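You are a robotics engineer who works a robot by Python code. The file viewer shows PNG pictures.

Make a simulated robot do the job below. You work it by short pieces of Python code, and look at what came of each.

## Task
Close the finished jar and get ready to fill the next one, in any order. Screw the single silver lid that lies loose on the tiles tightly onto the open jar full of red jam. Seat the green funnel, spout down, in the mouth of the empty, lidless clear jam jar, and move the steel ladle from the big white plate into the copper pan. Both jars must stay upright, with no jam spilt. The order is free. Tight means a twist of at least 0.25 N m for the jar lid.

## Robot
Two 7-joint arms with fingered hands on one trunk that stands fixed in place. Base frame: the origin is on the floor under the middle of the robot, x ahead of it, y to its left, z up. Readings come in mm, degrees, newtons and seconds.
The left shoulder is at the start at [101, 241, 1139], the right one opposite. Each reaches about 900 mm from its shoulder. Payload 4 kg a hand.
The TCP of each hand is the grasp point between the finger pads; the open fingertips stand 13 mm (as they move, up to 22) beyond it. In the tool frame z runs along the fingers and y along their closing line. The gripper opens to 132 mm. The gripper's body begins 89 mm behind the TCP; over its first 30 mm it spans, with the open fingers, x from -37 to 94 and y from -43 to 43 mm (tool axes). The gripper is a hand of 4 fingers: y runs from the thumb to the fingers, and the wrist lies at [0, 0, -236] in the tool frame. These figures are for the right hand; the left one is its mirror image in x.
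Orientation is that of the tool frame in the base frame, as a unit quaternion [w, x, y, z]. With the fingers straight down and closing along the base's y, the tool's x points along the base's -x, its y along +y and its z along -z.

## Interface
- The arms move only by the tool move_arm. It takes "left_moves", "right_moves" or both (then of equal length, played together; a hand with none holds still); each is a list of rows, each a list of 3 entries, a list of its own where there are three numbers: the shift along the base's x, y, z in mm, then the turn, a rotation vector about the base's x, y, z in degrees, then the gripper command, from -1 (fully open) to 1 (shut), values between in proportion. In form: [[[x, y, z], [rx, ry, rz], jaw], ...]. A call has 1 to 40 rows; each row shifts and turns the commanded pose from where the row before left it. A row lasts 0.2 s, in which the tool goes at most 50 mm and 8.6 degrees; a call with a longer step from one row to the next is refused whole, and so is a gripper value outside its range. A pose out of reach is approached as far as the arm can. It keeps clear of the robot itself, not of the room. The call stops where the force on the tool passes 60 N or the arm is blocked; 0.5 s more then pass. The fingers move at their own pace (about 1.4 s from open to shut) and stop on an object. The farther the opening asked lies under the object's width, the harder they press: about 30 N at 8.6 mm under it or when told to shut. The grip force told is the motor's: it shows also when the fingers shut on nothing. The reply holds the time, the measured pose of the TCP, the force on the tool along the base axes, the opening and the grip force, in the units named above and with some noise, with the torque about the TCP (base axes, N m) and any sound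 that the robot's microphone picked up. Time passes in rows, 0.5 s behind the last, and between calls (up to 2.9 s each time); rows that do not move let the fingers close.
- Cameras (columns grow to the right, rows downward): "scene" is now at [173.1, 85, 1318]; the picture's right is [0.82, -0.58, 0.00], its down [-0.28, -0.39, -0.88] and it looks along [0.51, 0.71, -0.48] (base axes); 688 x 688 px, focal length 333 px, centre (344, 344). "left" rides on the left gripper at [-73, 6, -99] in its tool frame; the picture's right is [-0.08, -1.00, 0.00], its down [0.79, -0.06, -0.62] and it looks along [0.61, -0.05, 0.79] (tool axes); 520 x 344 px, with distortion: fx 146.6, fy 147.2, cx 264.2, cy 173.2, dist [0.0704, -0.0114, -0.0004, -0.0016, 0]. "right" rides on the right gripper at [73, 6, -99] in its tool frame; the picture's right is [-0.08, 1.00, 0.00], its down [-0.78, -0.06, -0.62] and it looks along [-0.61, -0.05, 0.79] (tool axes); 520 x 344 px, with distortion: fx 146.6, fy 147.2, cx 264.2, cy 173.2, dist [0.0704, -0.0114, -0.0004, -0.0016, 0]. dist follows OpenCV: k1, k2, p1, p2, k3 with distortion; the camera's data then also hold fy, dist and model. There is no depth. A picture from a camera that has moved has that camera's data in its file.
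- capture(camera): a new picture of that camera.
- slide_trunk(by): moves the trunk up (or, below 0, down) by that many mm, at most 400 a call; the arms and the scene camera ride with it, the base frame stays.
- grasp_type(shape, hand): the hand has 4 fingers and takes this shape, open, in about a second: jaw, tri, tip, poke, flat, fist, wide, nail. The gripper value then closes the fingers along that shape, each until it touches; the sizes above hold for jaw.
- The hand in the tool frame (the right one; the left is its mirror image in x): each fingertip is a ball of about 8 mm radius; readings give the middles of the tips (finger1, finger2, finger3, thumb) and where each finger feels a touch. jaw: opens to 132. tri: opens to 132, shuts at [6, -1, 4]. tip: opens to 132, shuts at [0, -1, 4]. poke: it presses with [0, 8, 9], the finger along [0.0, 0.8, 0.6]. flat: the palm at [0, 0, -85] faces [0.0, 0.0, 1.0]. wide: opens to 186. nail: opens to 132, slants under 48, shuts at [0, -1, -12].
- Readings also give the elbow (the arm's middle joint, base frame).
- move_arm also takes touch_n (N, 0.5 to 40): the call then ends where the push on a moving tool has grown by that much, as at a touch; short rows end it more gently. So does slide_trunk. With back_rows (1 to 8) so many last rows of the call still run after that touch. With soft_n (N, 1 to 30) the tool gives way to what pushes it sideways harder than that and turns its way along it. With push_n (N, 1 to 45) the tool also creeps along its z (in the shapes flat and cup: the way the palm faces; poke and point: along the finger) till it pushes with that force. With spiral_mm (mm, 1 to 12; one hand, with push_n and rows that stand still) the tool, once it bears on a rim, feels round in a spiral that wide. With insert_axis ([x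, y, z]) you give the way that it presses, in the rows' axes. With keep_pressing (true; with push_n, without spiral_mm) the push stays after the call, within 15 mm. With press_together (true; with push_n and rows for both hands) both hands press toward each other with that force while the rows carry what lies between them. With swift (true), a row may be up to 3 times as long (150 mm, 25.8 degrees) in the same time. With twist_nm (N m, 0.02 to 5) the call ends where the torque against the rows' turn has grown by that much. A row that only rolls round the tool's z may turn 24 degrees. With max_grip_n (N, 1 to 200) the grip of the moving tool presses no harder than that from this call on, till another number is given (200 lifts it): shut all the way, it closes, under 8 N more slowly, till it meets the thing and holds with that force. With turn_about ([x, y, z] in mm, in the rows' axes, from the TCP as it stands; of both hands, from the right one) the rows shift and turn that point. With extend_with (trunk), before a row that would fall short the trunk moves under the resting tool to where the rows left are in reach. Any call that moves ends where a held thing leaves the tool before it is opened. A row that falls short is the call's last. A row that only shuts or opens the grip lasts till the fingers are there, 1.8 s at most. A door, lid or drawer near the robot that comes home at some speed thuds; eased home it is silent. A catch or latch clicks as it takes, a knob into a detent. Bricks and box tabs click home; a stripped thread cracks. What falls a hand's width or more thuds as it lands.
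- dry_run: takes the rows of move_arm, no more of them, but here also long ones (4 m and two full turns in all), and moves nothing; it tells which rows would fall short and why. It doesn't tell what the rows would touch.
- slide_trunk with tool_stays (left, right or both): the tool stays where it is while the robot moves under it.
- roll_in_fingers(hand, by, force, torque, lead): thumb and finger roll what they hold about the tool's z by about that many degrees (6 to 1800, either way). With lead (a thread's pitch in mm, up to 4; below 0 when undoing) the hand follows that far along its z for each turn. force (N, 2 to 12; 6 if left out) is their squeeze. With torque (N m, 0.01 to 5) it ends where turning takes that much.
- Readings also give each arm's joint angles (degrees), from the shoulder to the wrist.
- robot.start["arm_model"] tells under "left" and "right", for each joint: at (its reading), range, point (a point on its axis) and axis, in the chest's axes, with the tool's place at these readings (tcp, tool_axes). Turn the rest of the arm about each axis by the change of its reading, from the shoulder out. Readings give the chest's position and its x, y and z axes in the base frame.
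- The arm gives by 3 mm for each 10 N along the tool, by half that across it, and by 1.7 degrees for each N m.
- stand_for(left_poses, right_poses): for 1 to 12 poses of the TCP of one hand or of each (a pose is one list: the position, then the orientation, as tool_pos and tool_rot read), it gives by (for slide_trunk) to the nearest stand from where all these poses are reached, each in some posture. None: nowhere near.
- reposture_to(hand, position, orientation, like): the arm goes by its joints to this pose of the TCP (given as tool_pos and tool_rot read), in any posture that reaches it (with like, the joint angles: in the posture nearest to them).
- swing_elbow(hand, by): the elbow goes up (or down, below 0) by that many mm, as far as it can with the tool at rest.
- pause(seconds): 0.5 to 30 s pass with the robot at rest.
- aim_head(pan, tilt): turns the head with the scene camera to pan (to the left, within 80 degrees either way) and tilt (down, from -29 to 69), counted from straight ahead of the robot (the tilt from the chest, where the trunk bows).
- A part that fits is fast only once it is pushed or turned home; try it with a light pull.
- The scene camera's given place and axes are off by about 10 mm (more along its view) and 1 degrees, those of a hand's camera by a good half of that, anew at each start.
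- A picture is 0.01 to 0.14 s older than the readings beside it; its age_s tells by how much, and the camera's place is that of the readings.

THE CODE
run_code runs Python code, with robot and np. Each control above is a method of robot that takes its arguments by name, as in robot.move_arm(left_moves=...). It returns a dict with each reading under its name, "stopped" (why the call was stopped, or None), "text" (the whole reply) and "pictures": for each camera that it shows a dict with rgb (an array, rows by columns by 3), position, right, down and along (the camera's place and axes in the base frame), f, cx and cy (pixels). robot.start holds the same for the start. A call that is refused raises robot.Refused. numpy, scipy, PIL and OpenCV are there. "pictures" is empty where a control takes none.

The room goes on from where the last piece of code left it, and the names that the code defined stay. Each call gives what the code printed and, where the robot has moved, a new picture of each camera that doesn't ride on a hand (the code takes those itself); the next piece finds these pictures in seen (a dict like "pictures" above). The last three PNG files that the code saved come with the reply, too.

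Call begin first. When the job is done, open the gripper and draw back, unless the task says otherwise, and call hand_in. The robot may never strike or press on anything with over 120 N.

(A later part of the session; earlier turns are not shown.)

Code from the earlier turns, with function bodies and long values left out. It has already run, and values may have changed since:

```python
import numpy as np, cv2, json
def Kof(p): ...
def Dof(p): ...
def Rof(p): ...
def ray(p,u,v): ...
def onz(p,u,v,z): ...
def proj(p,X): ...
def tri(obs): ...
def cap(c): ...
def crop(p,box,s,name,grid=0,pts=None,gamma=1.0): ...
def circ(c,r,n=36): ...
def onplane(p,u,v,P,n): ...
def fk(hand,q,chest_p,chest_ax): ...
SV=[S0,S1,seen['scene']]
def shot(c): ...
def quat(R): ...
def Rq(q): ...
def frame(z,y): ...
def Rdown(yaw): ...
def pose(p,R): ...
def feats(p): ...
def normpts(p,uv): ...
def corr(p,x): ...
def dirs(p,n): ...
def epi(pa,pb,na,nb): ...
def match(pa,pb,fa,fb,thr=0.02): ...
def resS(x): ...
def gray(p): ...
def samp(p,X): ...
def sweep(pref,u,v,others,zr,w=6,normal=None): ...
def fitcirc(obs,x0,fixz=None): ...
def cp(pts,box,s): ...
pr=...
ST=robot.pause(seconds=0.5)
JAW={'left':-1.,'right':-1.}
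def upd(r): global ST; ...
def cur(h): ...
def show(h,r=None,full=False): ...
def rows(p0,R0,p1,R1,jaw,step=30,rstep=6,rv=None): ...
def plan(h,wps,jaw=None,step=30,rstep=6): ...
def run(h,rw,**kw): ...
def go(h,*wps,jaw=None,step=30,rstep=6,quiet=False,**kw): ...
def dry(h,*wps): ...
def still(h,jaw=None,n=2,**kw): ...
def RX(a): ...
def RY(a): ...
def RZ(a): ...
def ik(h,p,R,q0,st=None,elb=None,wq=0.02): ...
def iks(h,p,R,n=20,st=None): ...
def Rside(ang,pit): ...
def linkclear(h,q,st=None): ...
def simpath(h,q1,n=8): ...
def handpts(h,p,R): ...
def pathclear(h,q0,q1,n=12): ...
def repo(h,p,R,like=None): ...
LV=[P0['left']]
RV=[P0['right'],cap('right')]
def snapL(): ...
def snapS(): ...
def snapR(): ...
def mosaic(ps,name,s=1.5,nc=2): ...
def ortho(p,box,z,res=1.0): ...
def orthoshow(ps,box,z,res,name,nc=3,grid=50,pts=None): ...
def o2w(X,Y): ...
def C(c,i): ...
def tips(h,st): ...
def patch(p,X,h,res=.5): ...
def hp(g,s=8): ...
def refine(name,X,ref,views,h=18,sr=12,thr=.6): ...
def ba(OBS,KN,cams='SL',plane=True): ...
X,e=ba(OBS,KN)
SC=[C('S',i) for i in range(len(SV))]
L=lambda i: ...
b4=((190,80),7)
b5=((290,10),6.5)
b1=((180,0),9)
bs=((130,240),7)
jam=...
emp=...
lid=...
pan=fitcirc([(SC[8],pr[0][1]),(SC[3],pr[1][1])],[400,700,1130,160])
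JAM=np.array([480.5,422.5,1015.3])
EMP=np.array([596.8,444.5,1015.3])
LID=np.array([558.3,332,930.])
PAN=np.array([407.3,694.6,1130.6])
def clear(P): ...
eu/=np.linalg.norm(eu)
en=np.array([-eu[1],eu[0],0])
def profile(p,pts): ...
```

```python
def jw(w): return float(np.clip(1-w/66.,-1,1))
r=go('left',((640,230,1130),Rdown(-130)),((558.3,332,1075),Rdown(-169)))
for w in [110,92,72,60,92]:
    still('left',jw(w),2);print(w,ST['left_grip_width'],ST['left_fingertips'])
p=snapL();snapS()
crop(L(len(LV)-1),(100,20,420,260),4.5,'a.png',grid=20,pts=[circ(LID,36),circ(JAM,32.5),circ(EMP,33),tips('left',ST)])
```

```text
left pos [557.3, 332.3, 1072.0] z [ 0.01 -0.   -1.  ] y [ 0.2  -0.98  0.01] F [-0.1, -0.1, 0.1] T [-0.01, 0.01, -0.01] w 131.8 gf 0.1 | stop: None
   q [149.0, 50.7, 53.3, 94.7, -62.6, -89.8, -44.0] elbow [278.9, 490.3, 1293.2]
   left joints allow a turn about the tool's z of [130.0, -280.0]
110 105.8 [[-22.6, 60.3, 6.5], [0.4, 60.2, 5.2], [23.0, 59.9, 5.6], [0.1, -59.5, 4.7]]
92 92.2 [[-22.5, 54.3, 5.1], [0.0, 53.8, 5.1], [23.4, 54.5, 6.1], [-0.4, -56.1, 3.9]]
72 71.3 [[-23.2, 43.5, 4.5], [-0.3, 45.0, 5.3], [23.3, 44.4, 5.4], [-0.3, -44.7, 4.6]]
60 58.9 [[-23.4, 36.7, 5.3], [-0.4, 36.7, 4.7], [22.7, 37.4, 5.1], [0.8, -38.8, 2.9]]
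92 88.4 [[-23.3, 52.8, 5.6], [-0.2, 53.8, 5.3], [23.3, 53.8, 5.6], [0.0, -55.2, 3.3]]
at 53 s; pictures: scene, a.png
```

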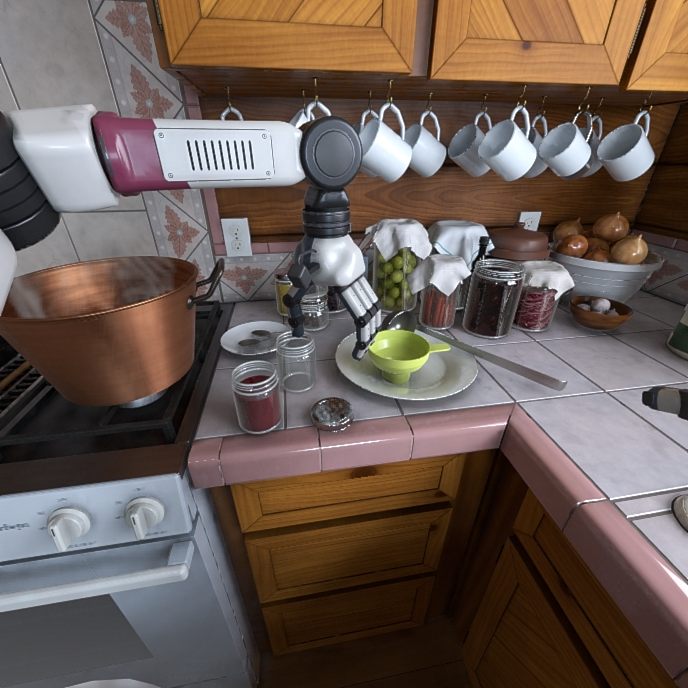

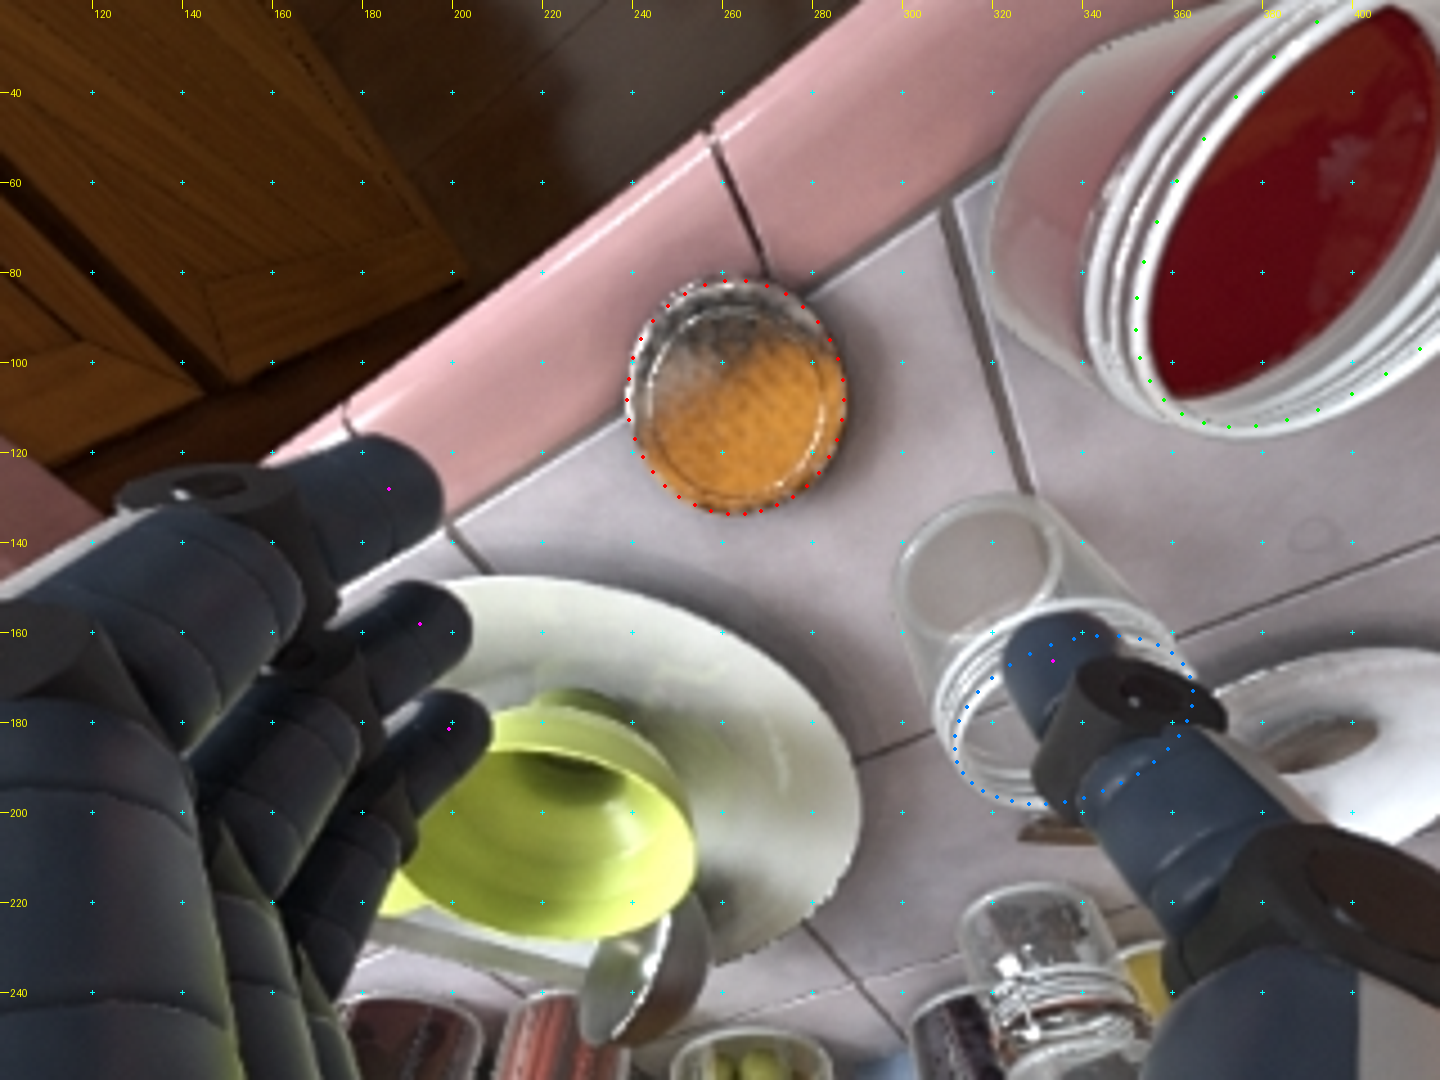

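```python
def armclr(h='left'):
    P,R,c=linkclear(h,ST[h+'_joint angles']);print('   link clearance pan,cab',c.round(0),'wrist',P[5].round(0))
r=upd(robot.swing_elbow(hand='left',by=60));show('left');armclr()
RL=Rdown(-169);pl=np.array([558.3,332,0])+RL[:,1]*0.5
JAW['left']=jw(94)
r=go('left',((pl[0],pl[1],990),RL),step=20);still('left');show('left');armclr()
r=go('left',((pl[0],pl[1],945),RL),step=10,touch_n=4);still('left');show('left');armclr()
p=snapL()
crop(L(len(LV)-1),(130,60,400,270),5,'a.png',grid=20,pts=[circ(LID,36),circ(JAM,32.5),circ(EMP,33),tips('left',ST)])
```

```text
left pos [558.0, 332.0, 1072.2] z [ 0.01 -0.   -1.  ] y [ 0.2  -0.98  0.01] F [-0.3, -0.3, 0.0] T [-0.03, -0.01, 0.0] w 88.4 gf 0.0 | stop: None
   q [162.0, 40.2, 30.1, 94.5, -48.8, -77.7, -52.3] elbow [262.7, 455.6, 1353.9]
   link clearance pan,cab [183. 268.] wrist [ 556.  333. 1309.]
left pos [558.1, 332.2, 993.2] z [-0.01  0.   -1.  ] y [ 0.19 -0.98 -0.  ] F [0.1, 0.1, 0.1] T [0.02, -0.02, -0.02] w 93.1 gf 0.0 | stop: None
   q [156.0, 40.6, 26.8, 99.1, -52.6, -67.8, -50.5] elbow [286.8, 451.5, 1334.7]
   left joints allow a turn about the tool's z of [130.0, -290.0]
left pos [557.9, 332.4, 993.2] z [-0.01  0.   -1.  ] y [ 0.19 -0.98 -0.  ] F [0.4, -0.9, 0.3] T [0.01, -0.02, 0.04] w 93.1 gf 0.1 | stop: None
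   q [156.0, 40.7, 26.8, 99.2, -52.7, -67.8, -50.5] elbow [286.4, 454.4, 1334.9]
   left_mean force [-0.02, -0.09, 0.37]
   left joints allow a turn about the tool's z of [130.0, -290.0]
   link clearance pan,cab [183. 305.] wrist [ 560.  332. 1230.]
left pos [558.7, 330.5, 945.1] z [ 0.01 -0.   -1.  ] y [ 0.19 -0.98  0.  ] F [0.3, 0.1, 0.1] T [0.0, 0.03, -0.04] w 93.1 gf 0.1 | stop: None
   q [151.9, 40.3, 24.8, 101.5, -55.7, -60.5, -48.5] elbow [300.0, 453.3, 1321.5]
   left joints allow a turn about the tool's z of [130.0, -290.0]
left pos [558.6, 330.5, 945.3] z [ 0.01 -0.   -1.  ] y [ 0.19 -0.98  0.  ] F [-0.4, 0.4, -1.5] T [0.01, -0.02, 0.03] w 93.1 gf 0.1 | stop: None
   q [151.9, 40.4, 24.8, 101.5, -55.7, -60.5, -48.5] elbow [300.0, 453.3, 1321.5]
   left_mean force [0.18, 0.14, -0.28]
   left joints allow a turn about the tool's z of [130.0, -290.0]
   link clearance pan,cab [175. 333.] wrist [ 558.  331. 1181.]
at 59 s; pictures: scene, a.png
```

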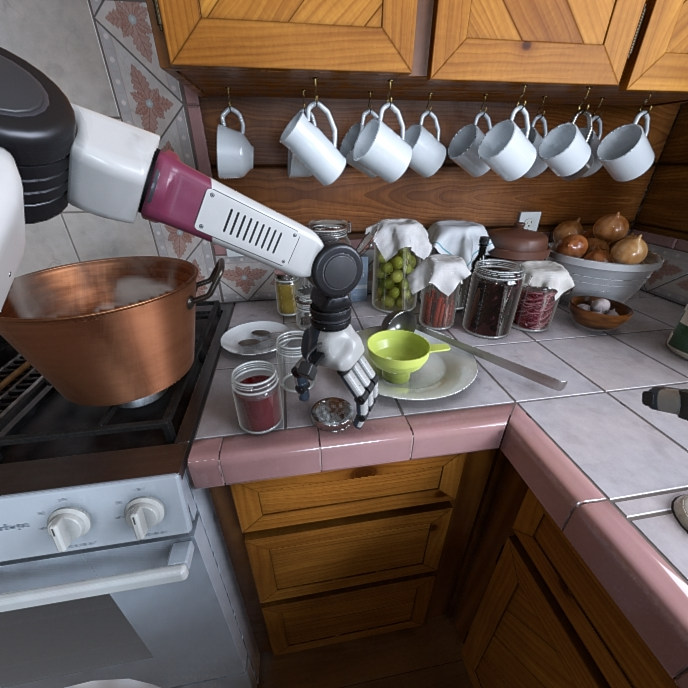

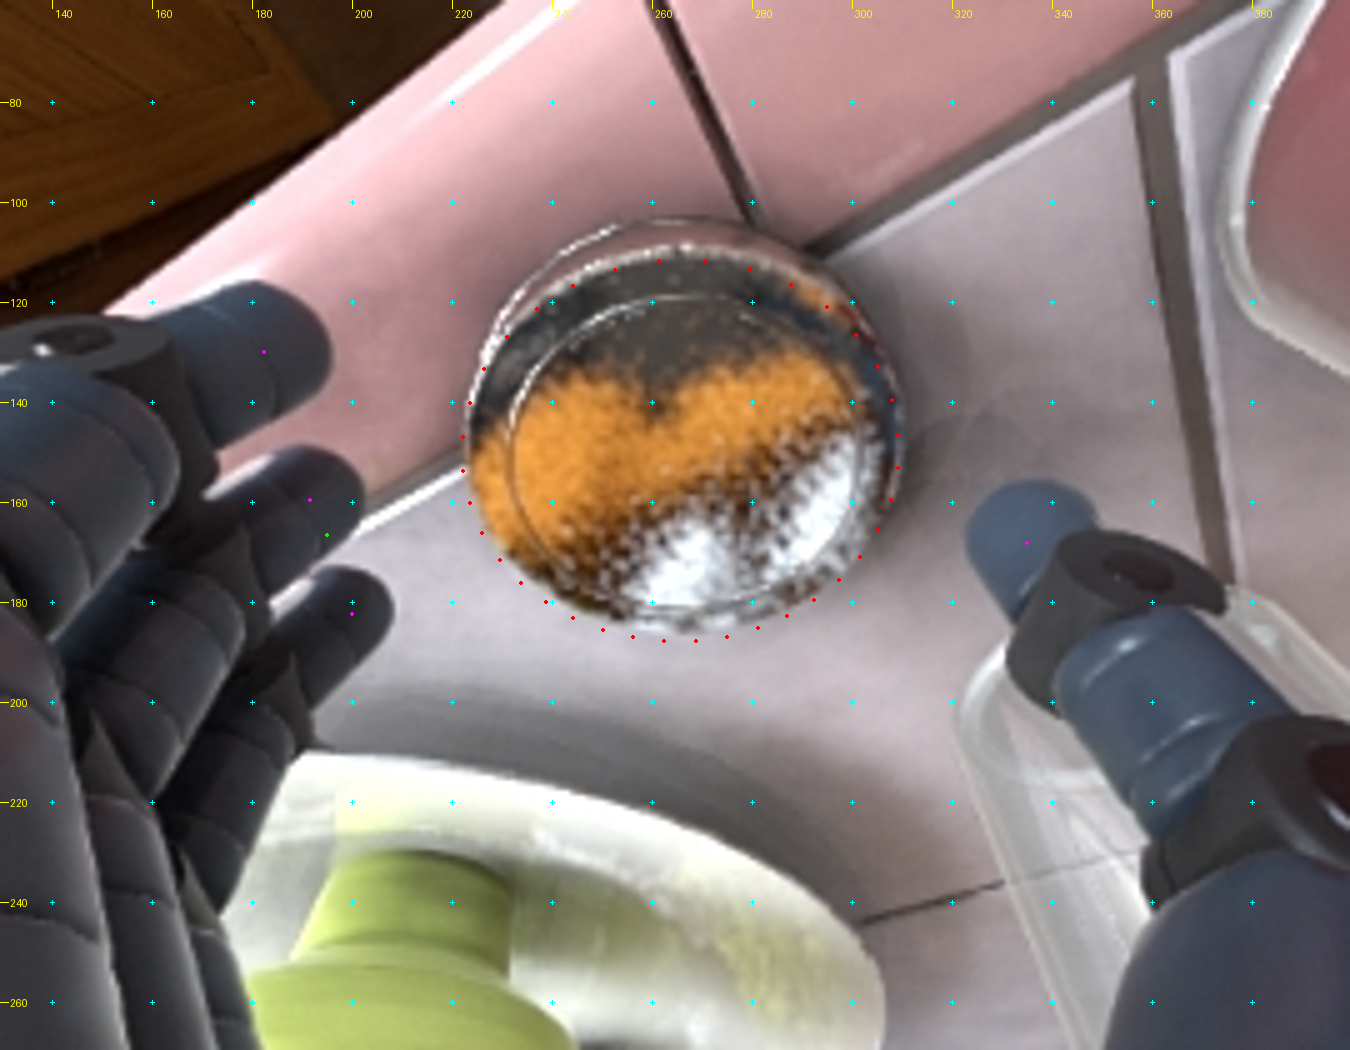

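```python
rw=[[[-1.5,0.8,-3],[0,0,0],JAW['left']]]+[[[0,0,-2],[0,0,0],JAW['left']]]*9
r=run('left',rw,touch_n=2.5);show('left',full=True);print(r['text'][:300])
still('left',n=3);show('left',full=True);print(tips('left',ST))
```

```text
left pos [558.1, 333.4, 928.6] z [ 0.01 -0.   -1.  ] y [ 0.19 -0.98  0.  ] F [-0.6, -0.1, 0.4] T [-0.03, -0.02, 0.0] w 93.1 gf 0.1 | stop: stopped in row 9 (left hand): the force on the tool changed by as much as was asked; the commanded pose now lies on the row's line, as far along as the tool got
   q [150.7, 41.0, 24.6, 102.2, -57.2, -59.0, -47.7] elbow [305.1, 456.1, 1314.2]
   left_fingertips [[-23.1, 55.2, 5.1], [-0.3, 54.8, 5.2], [23.3, 54.6, 5.1], [0.1, -56.2, 3.6]]
   left joints allow a turn about the tool's z of [130.0, -290.0]
   stopped in row 9 (left hand) the force on the tool changed by as much as was asked; the commanded pose now lies on the row's line, as far along as the tool got
t: 61.3
left_tool_pos: [558.1, 333.4, 928.6]
left_tool_rot: [0.001, 0.995, 0.096, 0.003]
left_contact_force: [-0.6, -0.1, 0.4]
left_torque: [-0.03, -0.02, 0.0]
left_grip_width: 93.1
left_finger_force: 0.1
left_shape: jaw
left_fingertips: [[-23.1, 55.2, 5.1], [-0.3, 54.8, 5.2], [23.3, 54.6, 5.1], [0.
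left pos [557.8, 333.6, 928.4] z [ 0.01 -0.   -1.  ] y [ 0.19 -0.98  0.  ] F [1.0, -0.1, 0.2] T [0.05, -0.02, -0.01] w 93.1 gf 0.0 | stop: None
   q [150.9, 41.1, 24.5, 102.3, -57.3, -59.0, -47.7] elbow [300.5, 457.6, 1315.1]
   left_mean force [0.09, 0.05, 0.3]
   left_fingertips [[-23.1, 55.2, 5.1], [-0.3, 54.8, 5.2], [23.3, 54.6, 5.1], [0.1, -56.2, 3.6]]
   left joints allow a turn about the tool's z of [130.0, -290.0]
[[545.71 274.99 923.31]
 [568.01 279.75 923.34]
 [591.14 284.45 923.58]
 [547.18 388.78 924.66]]
at 62 s; pictures: scene
```

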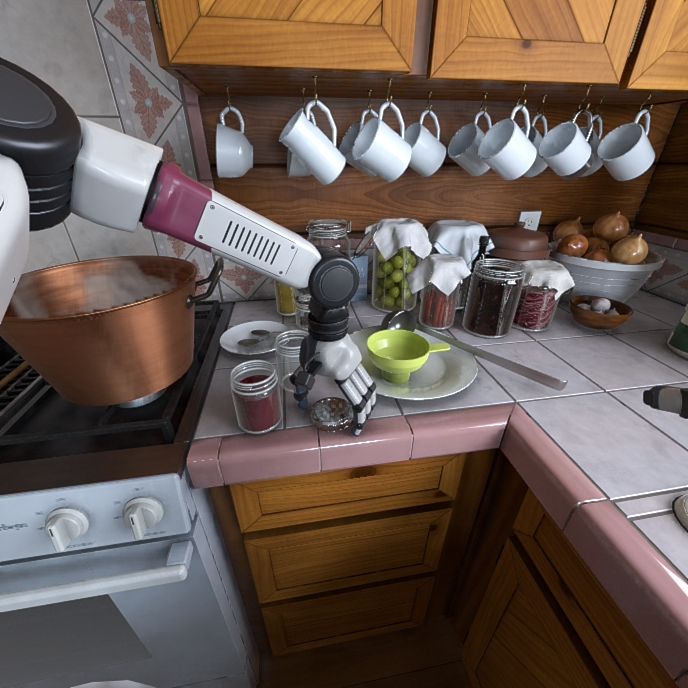

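```python
r=run('left',[[[-0.5,-1.5,0.8],[0,0,0],JAW['left']]])
r=still('left',1.0,3,max_grip_n=20);show('left',full=True)
p=snapL()
crop(L(len(LV)-1),(150,80,390,260),5.5,'a.png',grid=20,pts=[circ(LID,36),tips('left',ST)])
show('left',full=True)
```

```text
left pos [556.2, 330.3, 930.1] z [ 0.01 -0.   -1.  ] y [ 0.19 -0.98  0.  ] F [-0.6, 1.3, 0.7] T [-0.02, 0.05, -0.02] w 65.6 gf 15.1 | stop: None
   q [151.0, 40.8, 24.6, 102.5, -57.2, -59.0, -47.5] elbow [304.5, 454.5, 1315.2]
   left_mean force [0.03, -0.13, 0.16]
   left_fingertips [[-22.8, 31.4, 6.1], [0.2, 40.7, 4.9], [22.9, 34.3, 4.8], [0.0, -49.1, 4.1]]
   left_touch [[-22.4, 27.2, 8.3], None, None, [-1.2, -40.7, 4.2]]
   left joints allow a turn about the tool's z of [130.0, -290.0]
left pos [556.2, 330.3, 930.0] z [ 0.01 -0.   -1.  ] y [ 0.19 -0.98  0.  ] F [0.2, 0.7, -0.5] T [-0.02, -0.03, 0.05] w 62.0 gf 20.1 | stop: None
   q [151.0, 40.9, 24.6, 102.5, -57.2, -59.0, -47.5] elbow [304.5, 454.5, 1315.2]
   left_mean force [0.05, -0.29, 0.13]
   left_fingertips [[-23.5, 31.1, 4.8], [-0.1, 38.0, 4.9], [23.4, 32.8, 5.0], [0.8, -45.7, 4.0]]
   left_touch [[-19.6, 26.0, 4.5], [0.1, 32.1, 4.4], [21.7, 26.9, 4.8], [0.2, -40.7, 2.7]]
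at 65 s; pictures: scene, a.png
```

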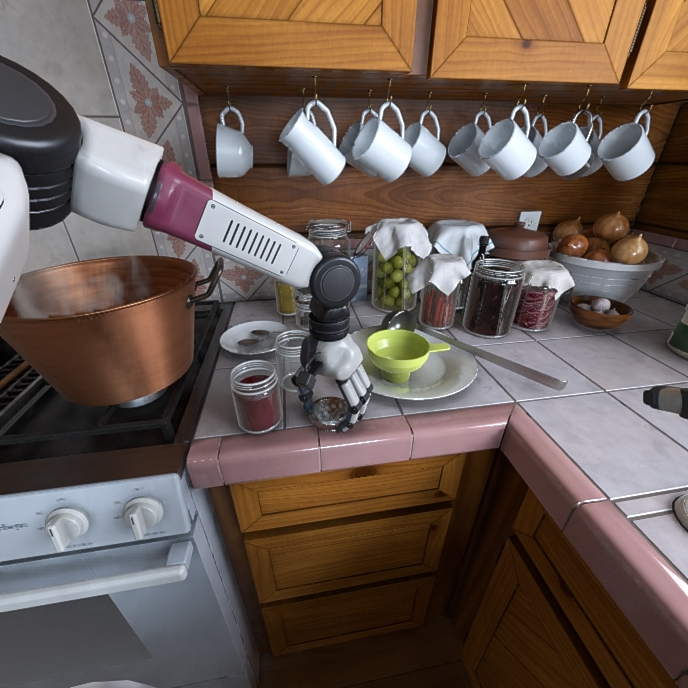

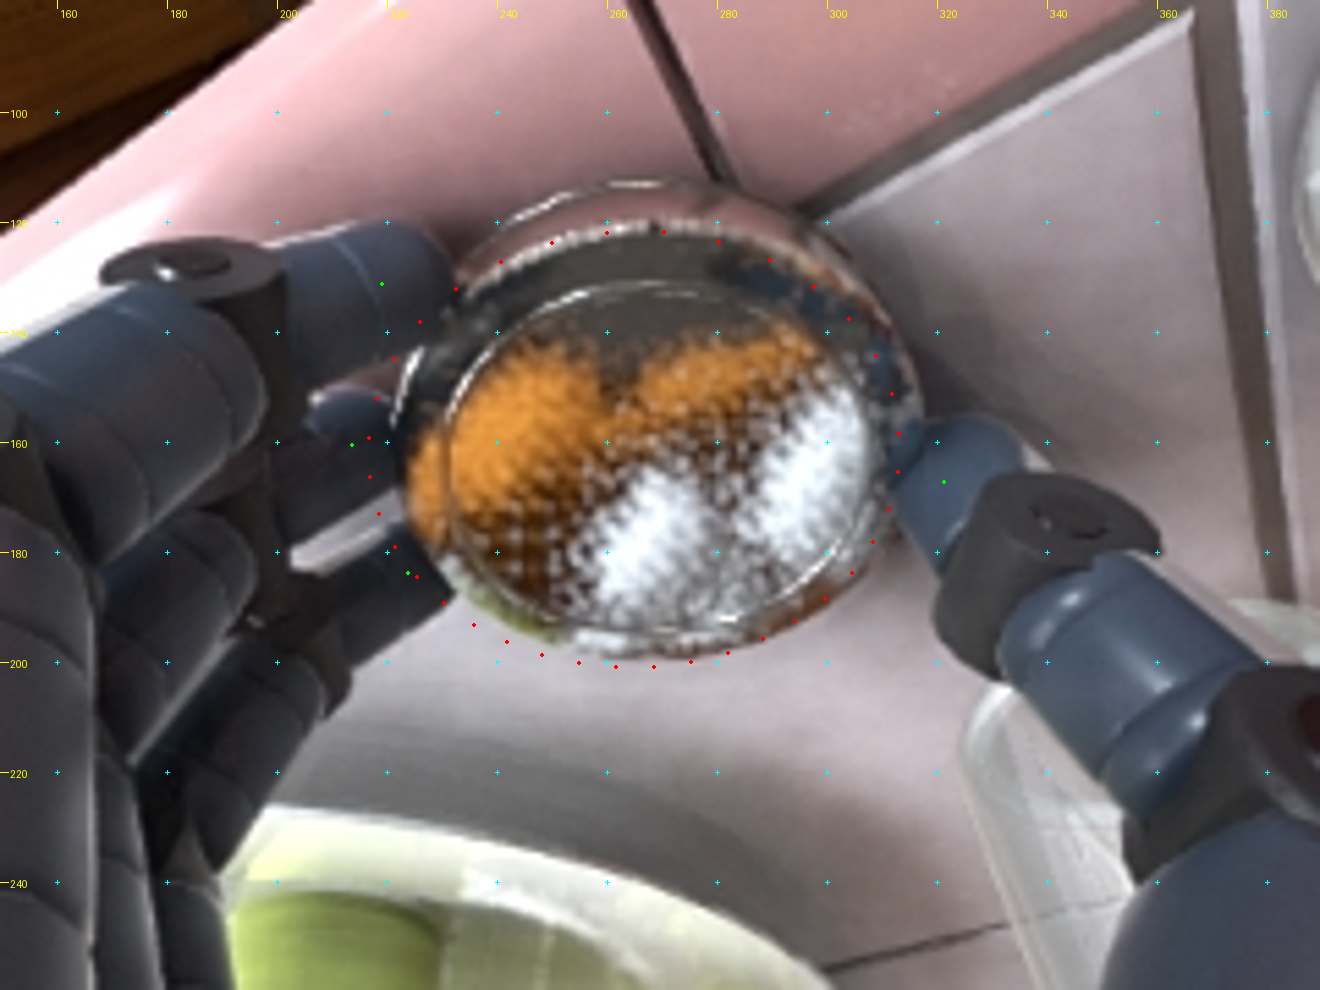

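```python
p0,R0_=cur('left')
r=go('left',(p0+[0,0,30],None),step=8)
r=go('left',((556,330,1075),Rdown(-169)),step=20)
r=go('left',((530,330,1150),Rdown(-120)),step=20)
p=snapL();s=snapS();show('left',full=True)
def lidcirc(st,c=(1,-4),z=0,r=36,n=36):
    R=Rq(st['left_tool_rot']);return np.array(st['left_tool_pos'])+circ([c[0],c[1],z],r,n)@R.T
ps=C('S',len(SV)-1);uv=proj(ps,cur('left')[0])[0].astype(int)
crop(ps,(uv[0]-60,uv[1]-45,uv[0]+60,uv[1]+45),10,'a.png',grid=20,pts=[lidcirc(ST),lidcirc(ST,z=14.7),tips('left',ST)])
crop(L(len(LV)-1),(190,90,350,230),8,'b.png',grid=20,pts=[lidcirc(ST),lidcirc(ST,z=14.7),tips('left',ST)])
```

```text
left pos [555.9, 331.7, 960.4] z [ 0.01 -0.   -1.  ] y [ 0.19 -0.98  0.  ] F [0.3, -0.2, 1.2] T [-0.01, -0.02, -0.03] w 61.7 gf 20.2 | stop: None
   q [152.2, 40.4, 25.1, 101.0, -54.9, -61.9, -49.1] elbow [294.6, 454.2, 1329.1]
   left_touch [[-19.6, 24.8, 5.1], [1.8, 31.9, 3.9], [21.2, 27.4, 4.7], [0.1, -39.3, 3.1]]
   left joints allow a turn about the tool's z of [130.0, -290.0]
left pos [557.4, 328.3, 1075.0] z [-0.01 -0.   -1.  ] y [ 0.19 -0.98 -0.  ] F [-0.2, -0.6, 0.3] T [-0.03, 0.0, -0.03] w 61.3 gf 20.4 | stop: None
   q [160.7, 38.6, 29.1, 93.7, -47.3, -77.1, -53.5] elbow [262.3, 443.0, 1362.3]
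   left_touch [[-20.2, 25.4, 5.2], [1.1, 32.2, 3.8], [20.8, 27.5, 5.1], [-0.2, -40.7, 3.9]]
   left joints allow a turn about the tool's z of [130.0, -280.0]
left pos [530.1, 331.2, 1150.0] z [-0.  0. -1.] y [ 0.86 -0.5  -0.  ] F [-0.1, 0.6, 0.0] T [-0.01, 0.02, 0.03] w 61.2 gf 19.7 | stop: None
   q [170.1, 36.9, 27.5, 91.6, -41.9, -85.1, -7.3] elbow [229.4, 436.2, 1394.6]
   left_touch [[-19.7, 25.2, 4.9], [1.5, 31.9, 4.6], [20.5, 26.8, 5.1], [-0.5, -40.5, 3.2]]
   left joints allow a turn about the tool's z of [180.0, -180.0]
left pos [530.2, 331.0, 1150.4] z [-0.  0. -1.] y [ 0.86 -0.5  -0.  ] F [0.3, -0.5, 0.1] T [0.01, -0.06, 0.01] w 61.2 gf 20.1 | stop: None
   q [170.1, 36.9, 27.5, 91.5, -41.8, -85.1, -7.5] elbow [231.2, 435.8, 1386.6]
   left_mean force [0.01, 0.27, -0.26]
   left_fingertips [[-22.8, 30.0, 5.1], [0.3, 36.4, 4.8], [22.8, 31.7, 4.3], [0.8, -45.7, 4.0]]
   left_touch [[-19.8, 25.1, 5.3], [0.1, 32.1, 4.1], [21.2, 26.9, 5.3], [0.6, -40.8, 2.8]]
at 71 s; pictures: scene, a.png, b.png
```

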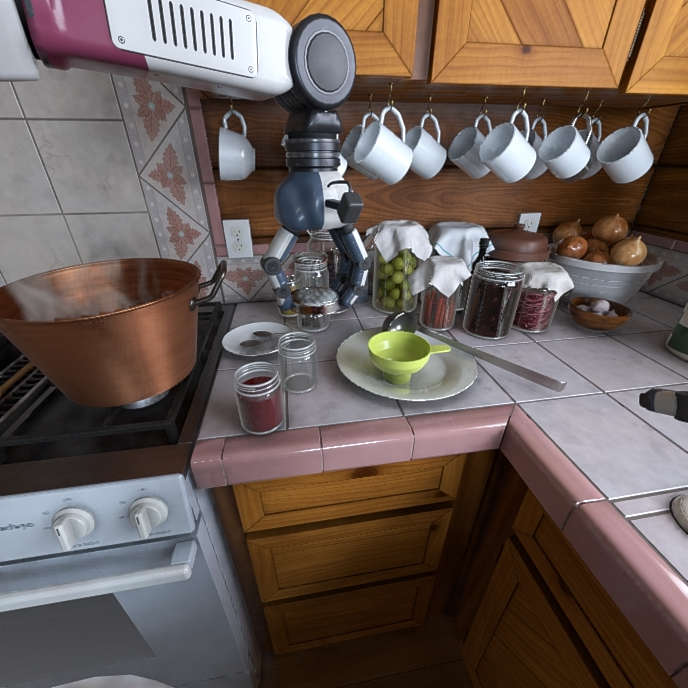

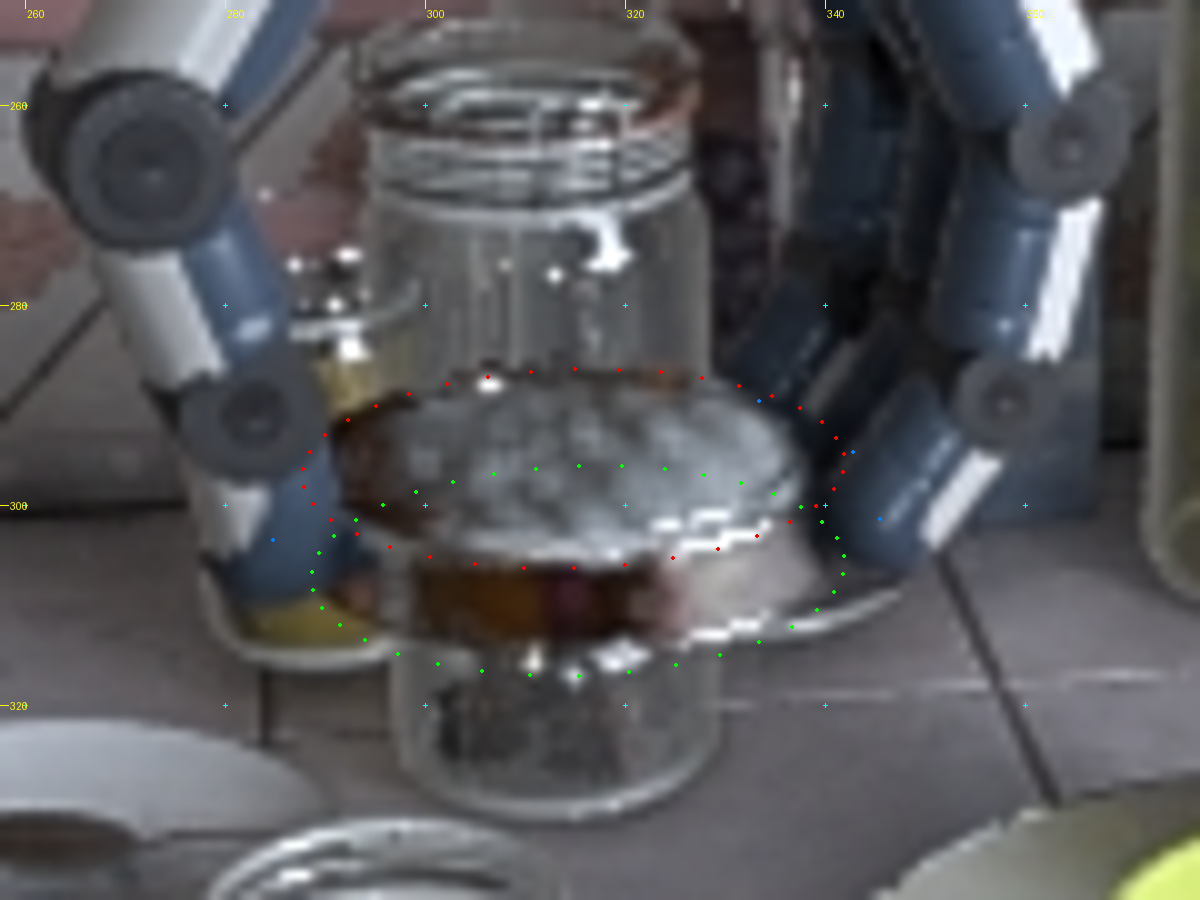

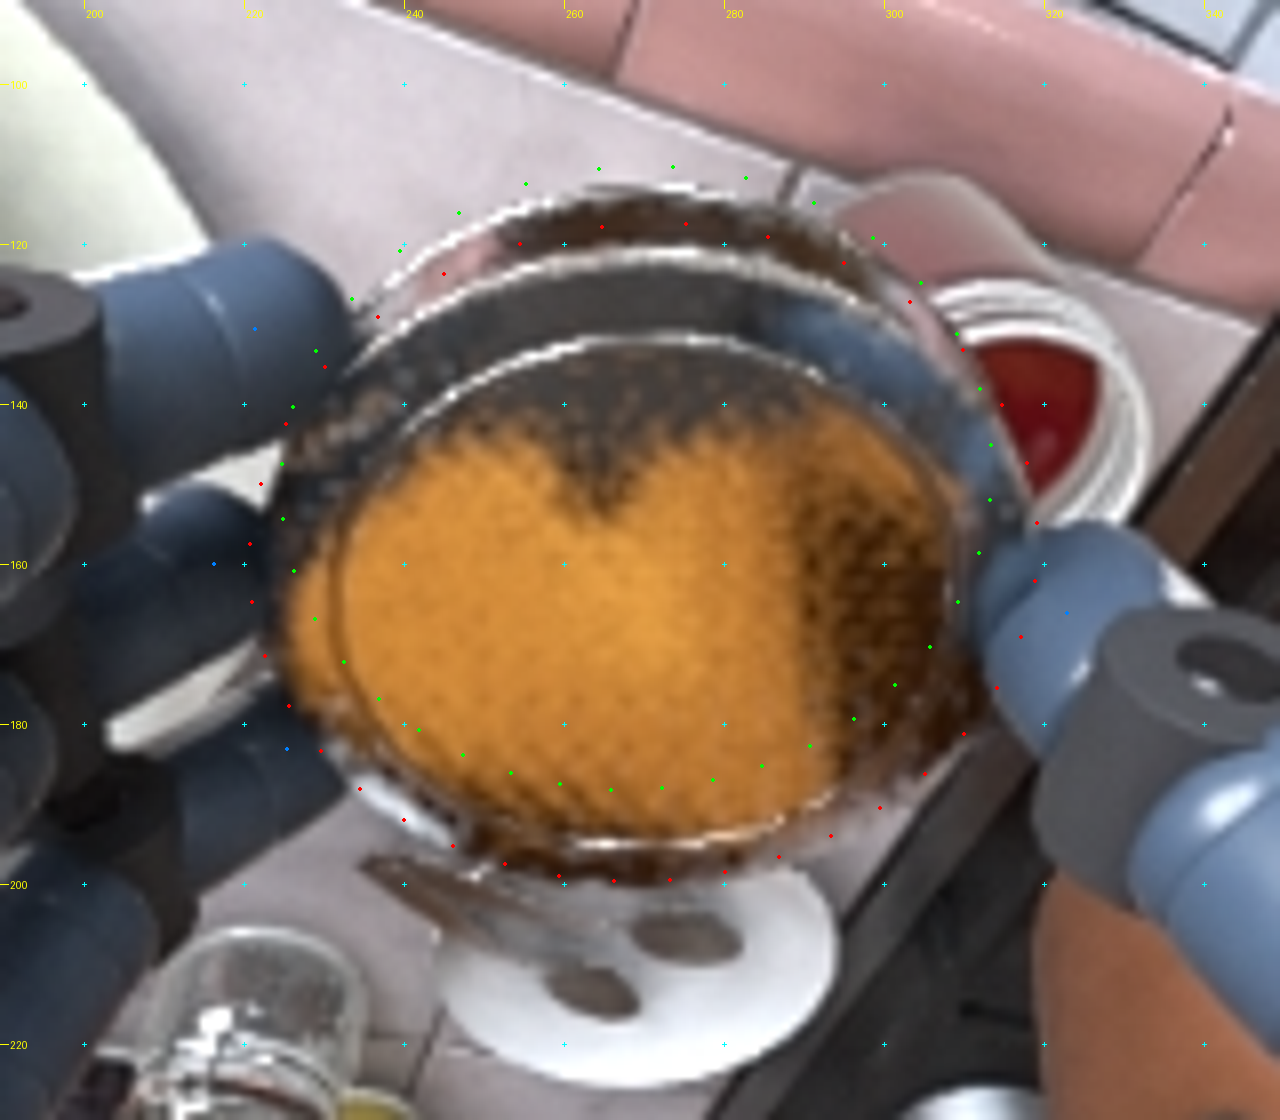

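```python
LC=np.array([1.3,-4.0])
RH=Rside(80,6);PH=np.array([JAM[0],JAM[1],960.])-RH[:,2]*5+RH[:,1]*0.5
print(PH)
wps=[((520,130,1080),Rside(70,12)),(PH-RH[:,2]*130+[0,0,25],RH),(PH-RH[:,2]*70,RH),(PH,RH)]
dry('right',*wps)
```

```text
[480.13 417.52 960.52]
every row is in reach
right fingertips at the last pose, as now bent (base frame): [[553.0, 412.0, 983.0], [553.0, 410.0, 960.0], [553.0, 408.0, 937.0], [405.0, 435.0, 960.0]]
at 71 s; pictures: scene
```

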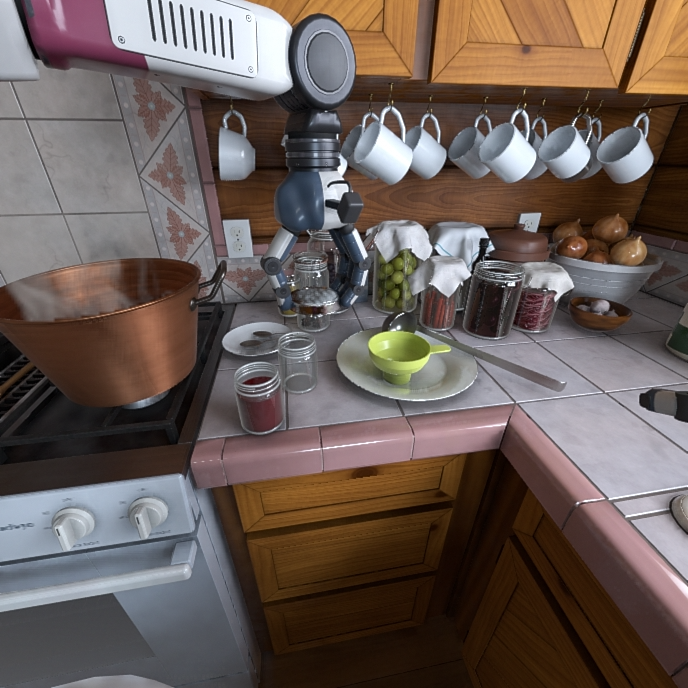

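```python
r=go('right',wps[0],jaw=jw(108),step=25)
r=go('right',wps[1],step=20)
r=go('right',wps[2],step=10,touch_n=5)
upd(robot.pause(seconds=.5));show('right',full=True);print(ST['chest position']);snapR();snapS()
crop(RV[-1],(100,40,420,300),4,'a.png',grid=20,pts=[circ(JAM,32.5),circ([*JAM[:2],916],35),circ(EMP,33),tips('right',ST)])
crop(C('S',len(SV)-1),(180,320,420,520),5,'b.png',grid=20,pts=[circ(JAM,32.5),circ([*JAM[:2],916],35),circ(EMP,33),tips('right',ST)])
```

```text
right pos [518.8, 131.2, 1079.2] z [ 0.33  0.92 -0.2 ] y [ 0.94 -0.34 -0.  ] F [-0.3, 0.3, 0.6] T [-0.03, 0.0, 0.02] w 105.8 gf 0.0 | stop: None
   q [90.2, 32.5, 99.8, 122.0, 41.6, 26.6, -47.1] elbow [402.2, -400.0, 1084.2]
   right joints allow a turn about the tool's z of [260.0, -280.0]
right pos [458.8, 289.3, 1001.7] z [ 0.18  0.98 -0.11] y [ 0.98 -0.18 -0.  ] F [-0.1, 0.1, 0.7] T [-0.01, 0.01, -0.01] w 105.8 gf 0.1 | stop: None
   q [74.2, 7.7, 97.5, 105.3, 23.3, 21.1, -49.1] elbow [405.8, -256.5, 981.2]
   right joints allow a turn about the tool's z of [150.0, -250.0]
right pos [469.7, 342.6, 982.3] z [ 0.17  0.98 -0.1 ] y [ 0.98 -0.17  0.01] F [0.9, 0.3, 0.5] T [0.01, -0.02, 0.04] w 105.8 gf 0.1 | stop: stopped in row 7 (right hand): the arm was blocked (forearm on something outside); the commanded pose is now the measured one
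   q [74.5, -0.9, 95.4, 93.2, 21.5, 17.0, -48.7] elbow [408.3, -202.2, 988.0]
   right joints allow a turn about the tool's z of [120.0, -210.0]
   the right forearm leant on something, up to 62 N 
   hardest press of base, trunk or arm so far 61 N
   stops so far 1
   stopped in row 7 (right hand) the arm was blocked (forearm on something outside); the commanded pose is now the measured one
right pos [469.4, 343.0, 982.8] z [ 0.17  0.98 -0.1 ] y [ 0.98 -0.17  0.01] F [-0.8, 0.1, 0.7] T [0.01, -0.01, 0.0] w 105.8 gf 0.0 | stop: None
   q [74.5, -0.9, 95.4, 93.2, 21.5, 17.0, -48.7] elbow [408.3, -202.2, 988.0]
   right_mean force [-0.04, -0.22, -0.29]
   right_fingertips [[23.3, 62.3, 5.3], [-0.7, 62.1, 5.2], [-22.2, 61.9, 5.2], [-0.4, -63.1, 4.9]]
   hardest press of base, trunk or arm so far 61 N
   stops so far 1
[81.5, 0.4, 1142.8]
at 80 s; hardest press of base, trunk or arm so far: 61 N; pictures: scene, a.png, b.png
```

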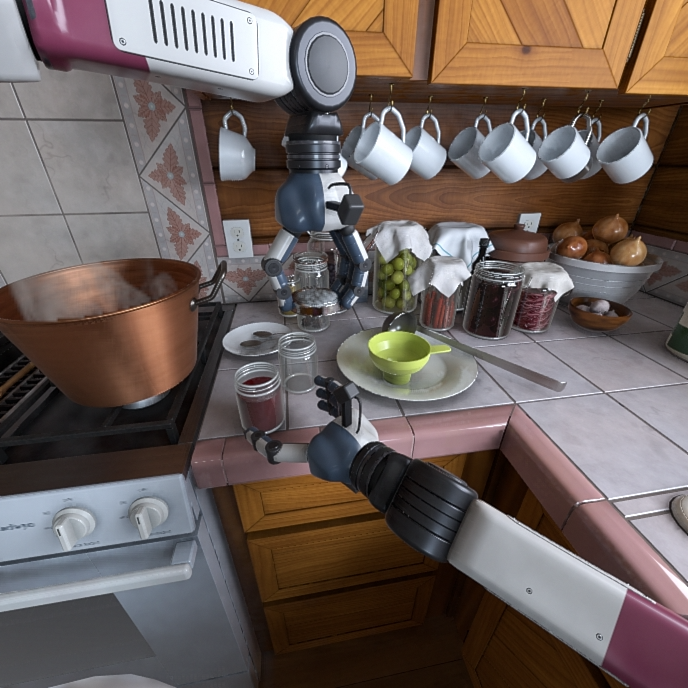

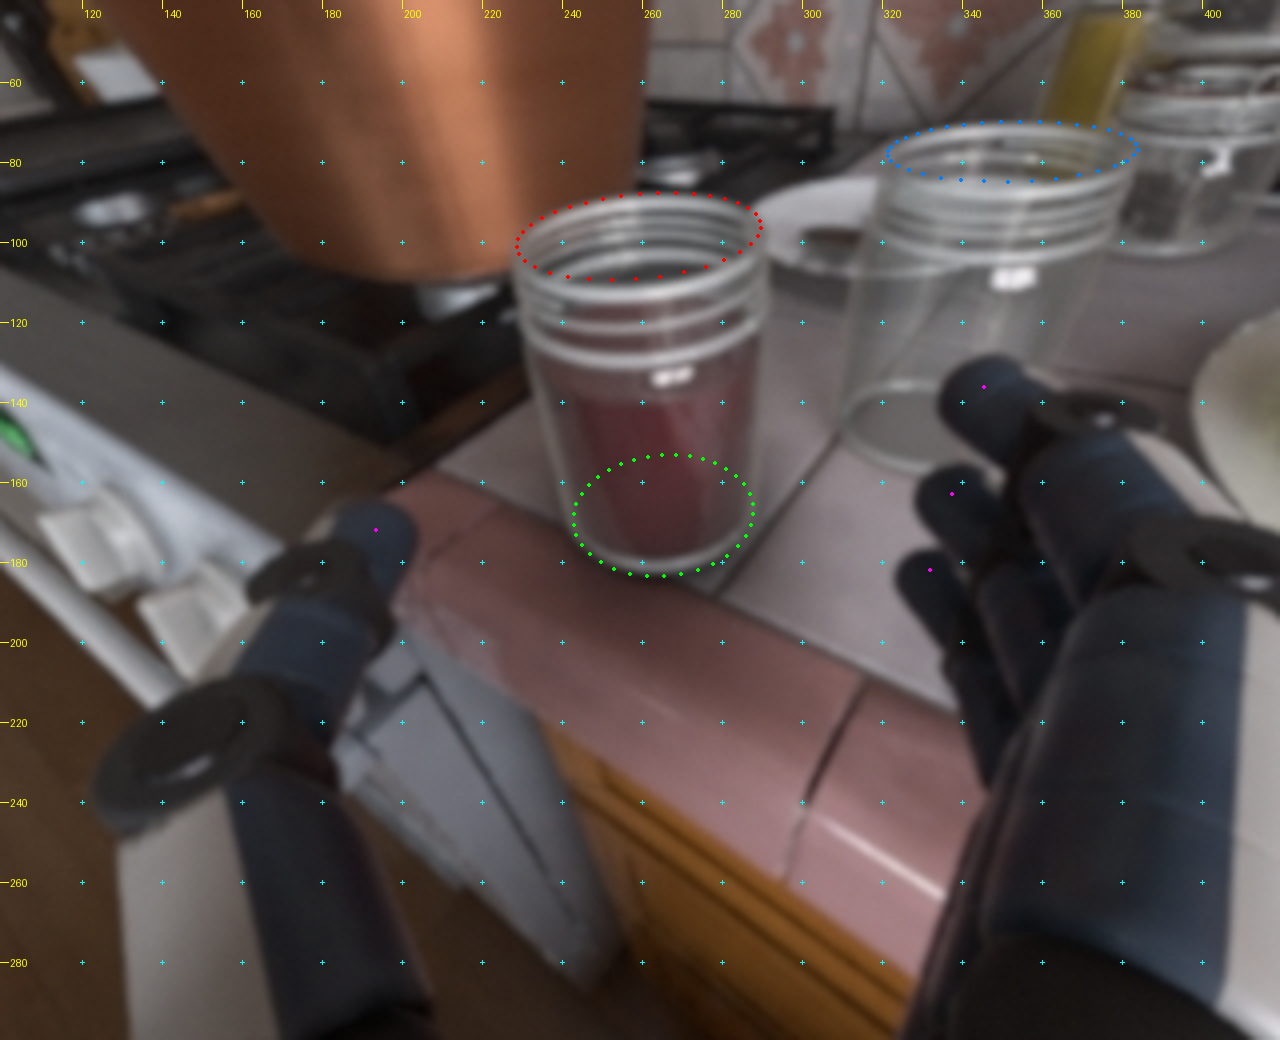

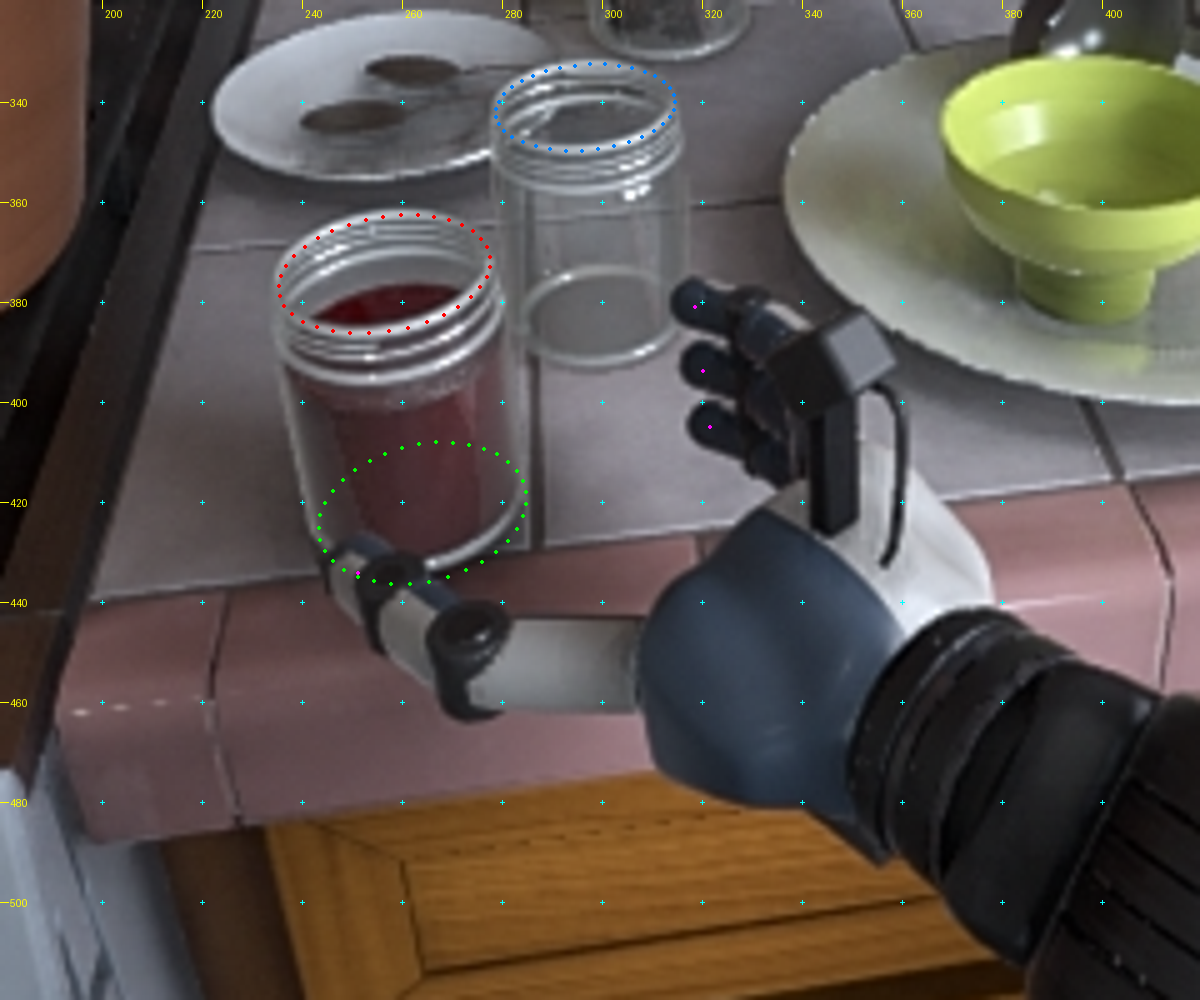

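```python
r=upd(robot.swing_elbow(hand='right',by=130));show('right')
robot.aim_head(pan=0,tilt=45)
```

```text
right pos [469.3, 342.7, 982.7] z [ 0.17  0.98 -0.1 ] y [ 0.98 -0.17  0.01] F [0.7, 0.7, -0.7] T [-0.02, 0.0, 0.0] w 105.8 gf 0.1 | stop: None
   q [99.5, -4.1, 70.1, 93.1, -38.5, 22.4, 39.0] elbow [441.3, -189.8, 1116.0]
   hardest press of base, trunk or arm so far 61 N
   stops so far 1
at 83 s; hardest press of base, trunk or arm so far: 61 N; pictures: scene
```

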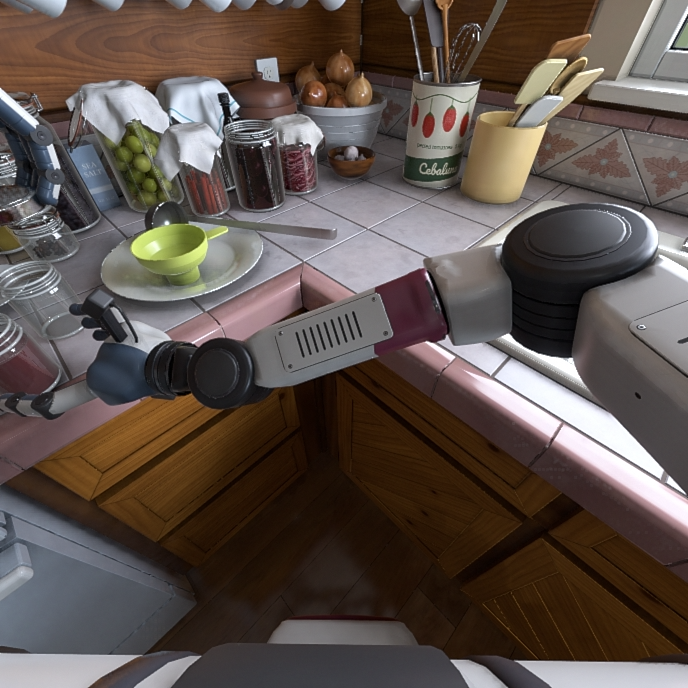

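```python
robot.aim_head(pan=40,tilt=33)
for d in [60,30,0]:
    r=go('right',(PH-RH[:,2]*d,RH),step=8,touch_n=4)
    if r['stopped'] or ST['right_elbow'][2]<1075: break
upd(robot.pause(seconds=.5));show('right',full=True);print(tips('right',ST));snapR();snapS()
crop(RV[-1],(100,40,420,300),4,'a.png',grid=20,pts=[circ(JAM,32.5),circ([*JAM[:2],916],35),circ(EMP,33),tips('right',ST)])
crop(C('S',len(SV)-1),(200,280,420,470),5,'b.png',grid=20,pts=[circ(JAM,32.5),circ([*JAM[:2],916],35),circ(EMP,33),tips('right',ST)])
```

```text
right pos [469.0, 358.0, 967.8] z [ 0.17  0.98 -0.11] y [ 0.98 -0.17  0.  ] F [0.5, 0.0, 0.4] T [-0.02, 0.01, 0.01] w 105.8 gf 0.2 | stop: None
   q [96.8, -6.8, 70.3, 88.8, -39.9, 21.0, 39.2] elbow [437.7, -172.8, 1099.6]
   right joints allow a turn about the tool's z of [260.0, -50.0]
   hardest press of base, trunk or arm so far 61 N
   stops so far 1
right pos [477.1, 388.2, 963.7] z [ 0.17  0.98 -0.1 ] y [ 0.99 -0.17  0.  ] F [-0.4, -0.3, -0.3] T [-0.02, -0.01, -0.01] w 105.8 gf 0.1 | stop: None
   q [93.2, -11.0, 72.6, 81.0, -43.2, 17.6, 40.2] elbow [429.6, -147.6, 1081.8]
   right joints allow a turn about the tool's z of [240.0, -30.0]
   hardest press of base, trunk or arm so far 61 N
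   stops so far 1
right pos [478.9, 407.2, 961.3] z [ 0.17  0.98 -0.1 ] y [ 0.98 -0.17 -0.  ] F [-0.2, 0.8, 1.5] T [0.0, -0.01, -0.04] w 105.8 gf 0.0 | stop: None
   q [91.4, -14.1, 73.7, 75.9, -44.7, 15.6, 40.7] elbow [420.0, -125.0, 1072.4]
   right hand out of reach, approached as far as the arm can row 3 (row 3: the arm would meet the robot's body; short by 4.0 mm and 0.0 degrees)
   right joints allow a turn about the tool's z of [210.0, 0.0]
   hardest press of base, trunk or arm so far 61 N
   stops so far 1
right pos [479.0, 406.8, 961.7] z [ 0.17  0.98 -0.1 ] y [ 0.98 -0.17 -0.  ] F [-0.2, 0.1, -0.1] T [-0.01, 0.03, 0.01] w 105.8 gf 0.0 | stop: None
   q [91.5, -14.1, 73.7, 76.0, -44.6, 15.6, 40.7] elbow [422.0, -130.2, 1073.6]
   right_mean force [-0.01, 0.07, 0.05]
   right_fingertips [[23.3, 62.3, 5.3], [-0.7, 62.1, 5.2], [-22.2, 61.9, 5.2], [-0.4, -63.1, 4.9]]
   hardest press of base, trunk or arm so far 61 N
   stops so far 1
[[541.67 403.35 984.34]
 [541.04 400.99 960.47]
 [540.47 398.97 939.07]
 [417.71 422.57 960.86]]
at 90 s; hardest press of base, trunk or arm so far: 61 N; pictures: scene, a.png, b.png
```

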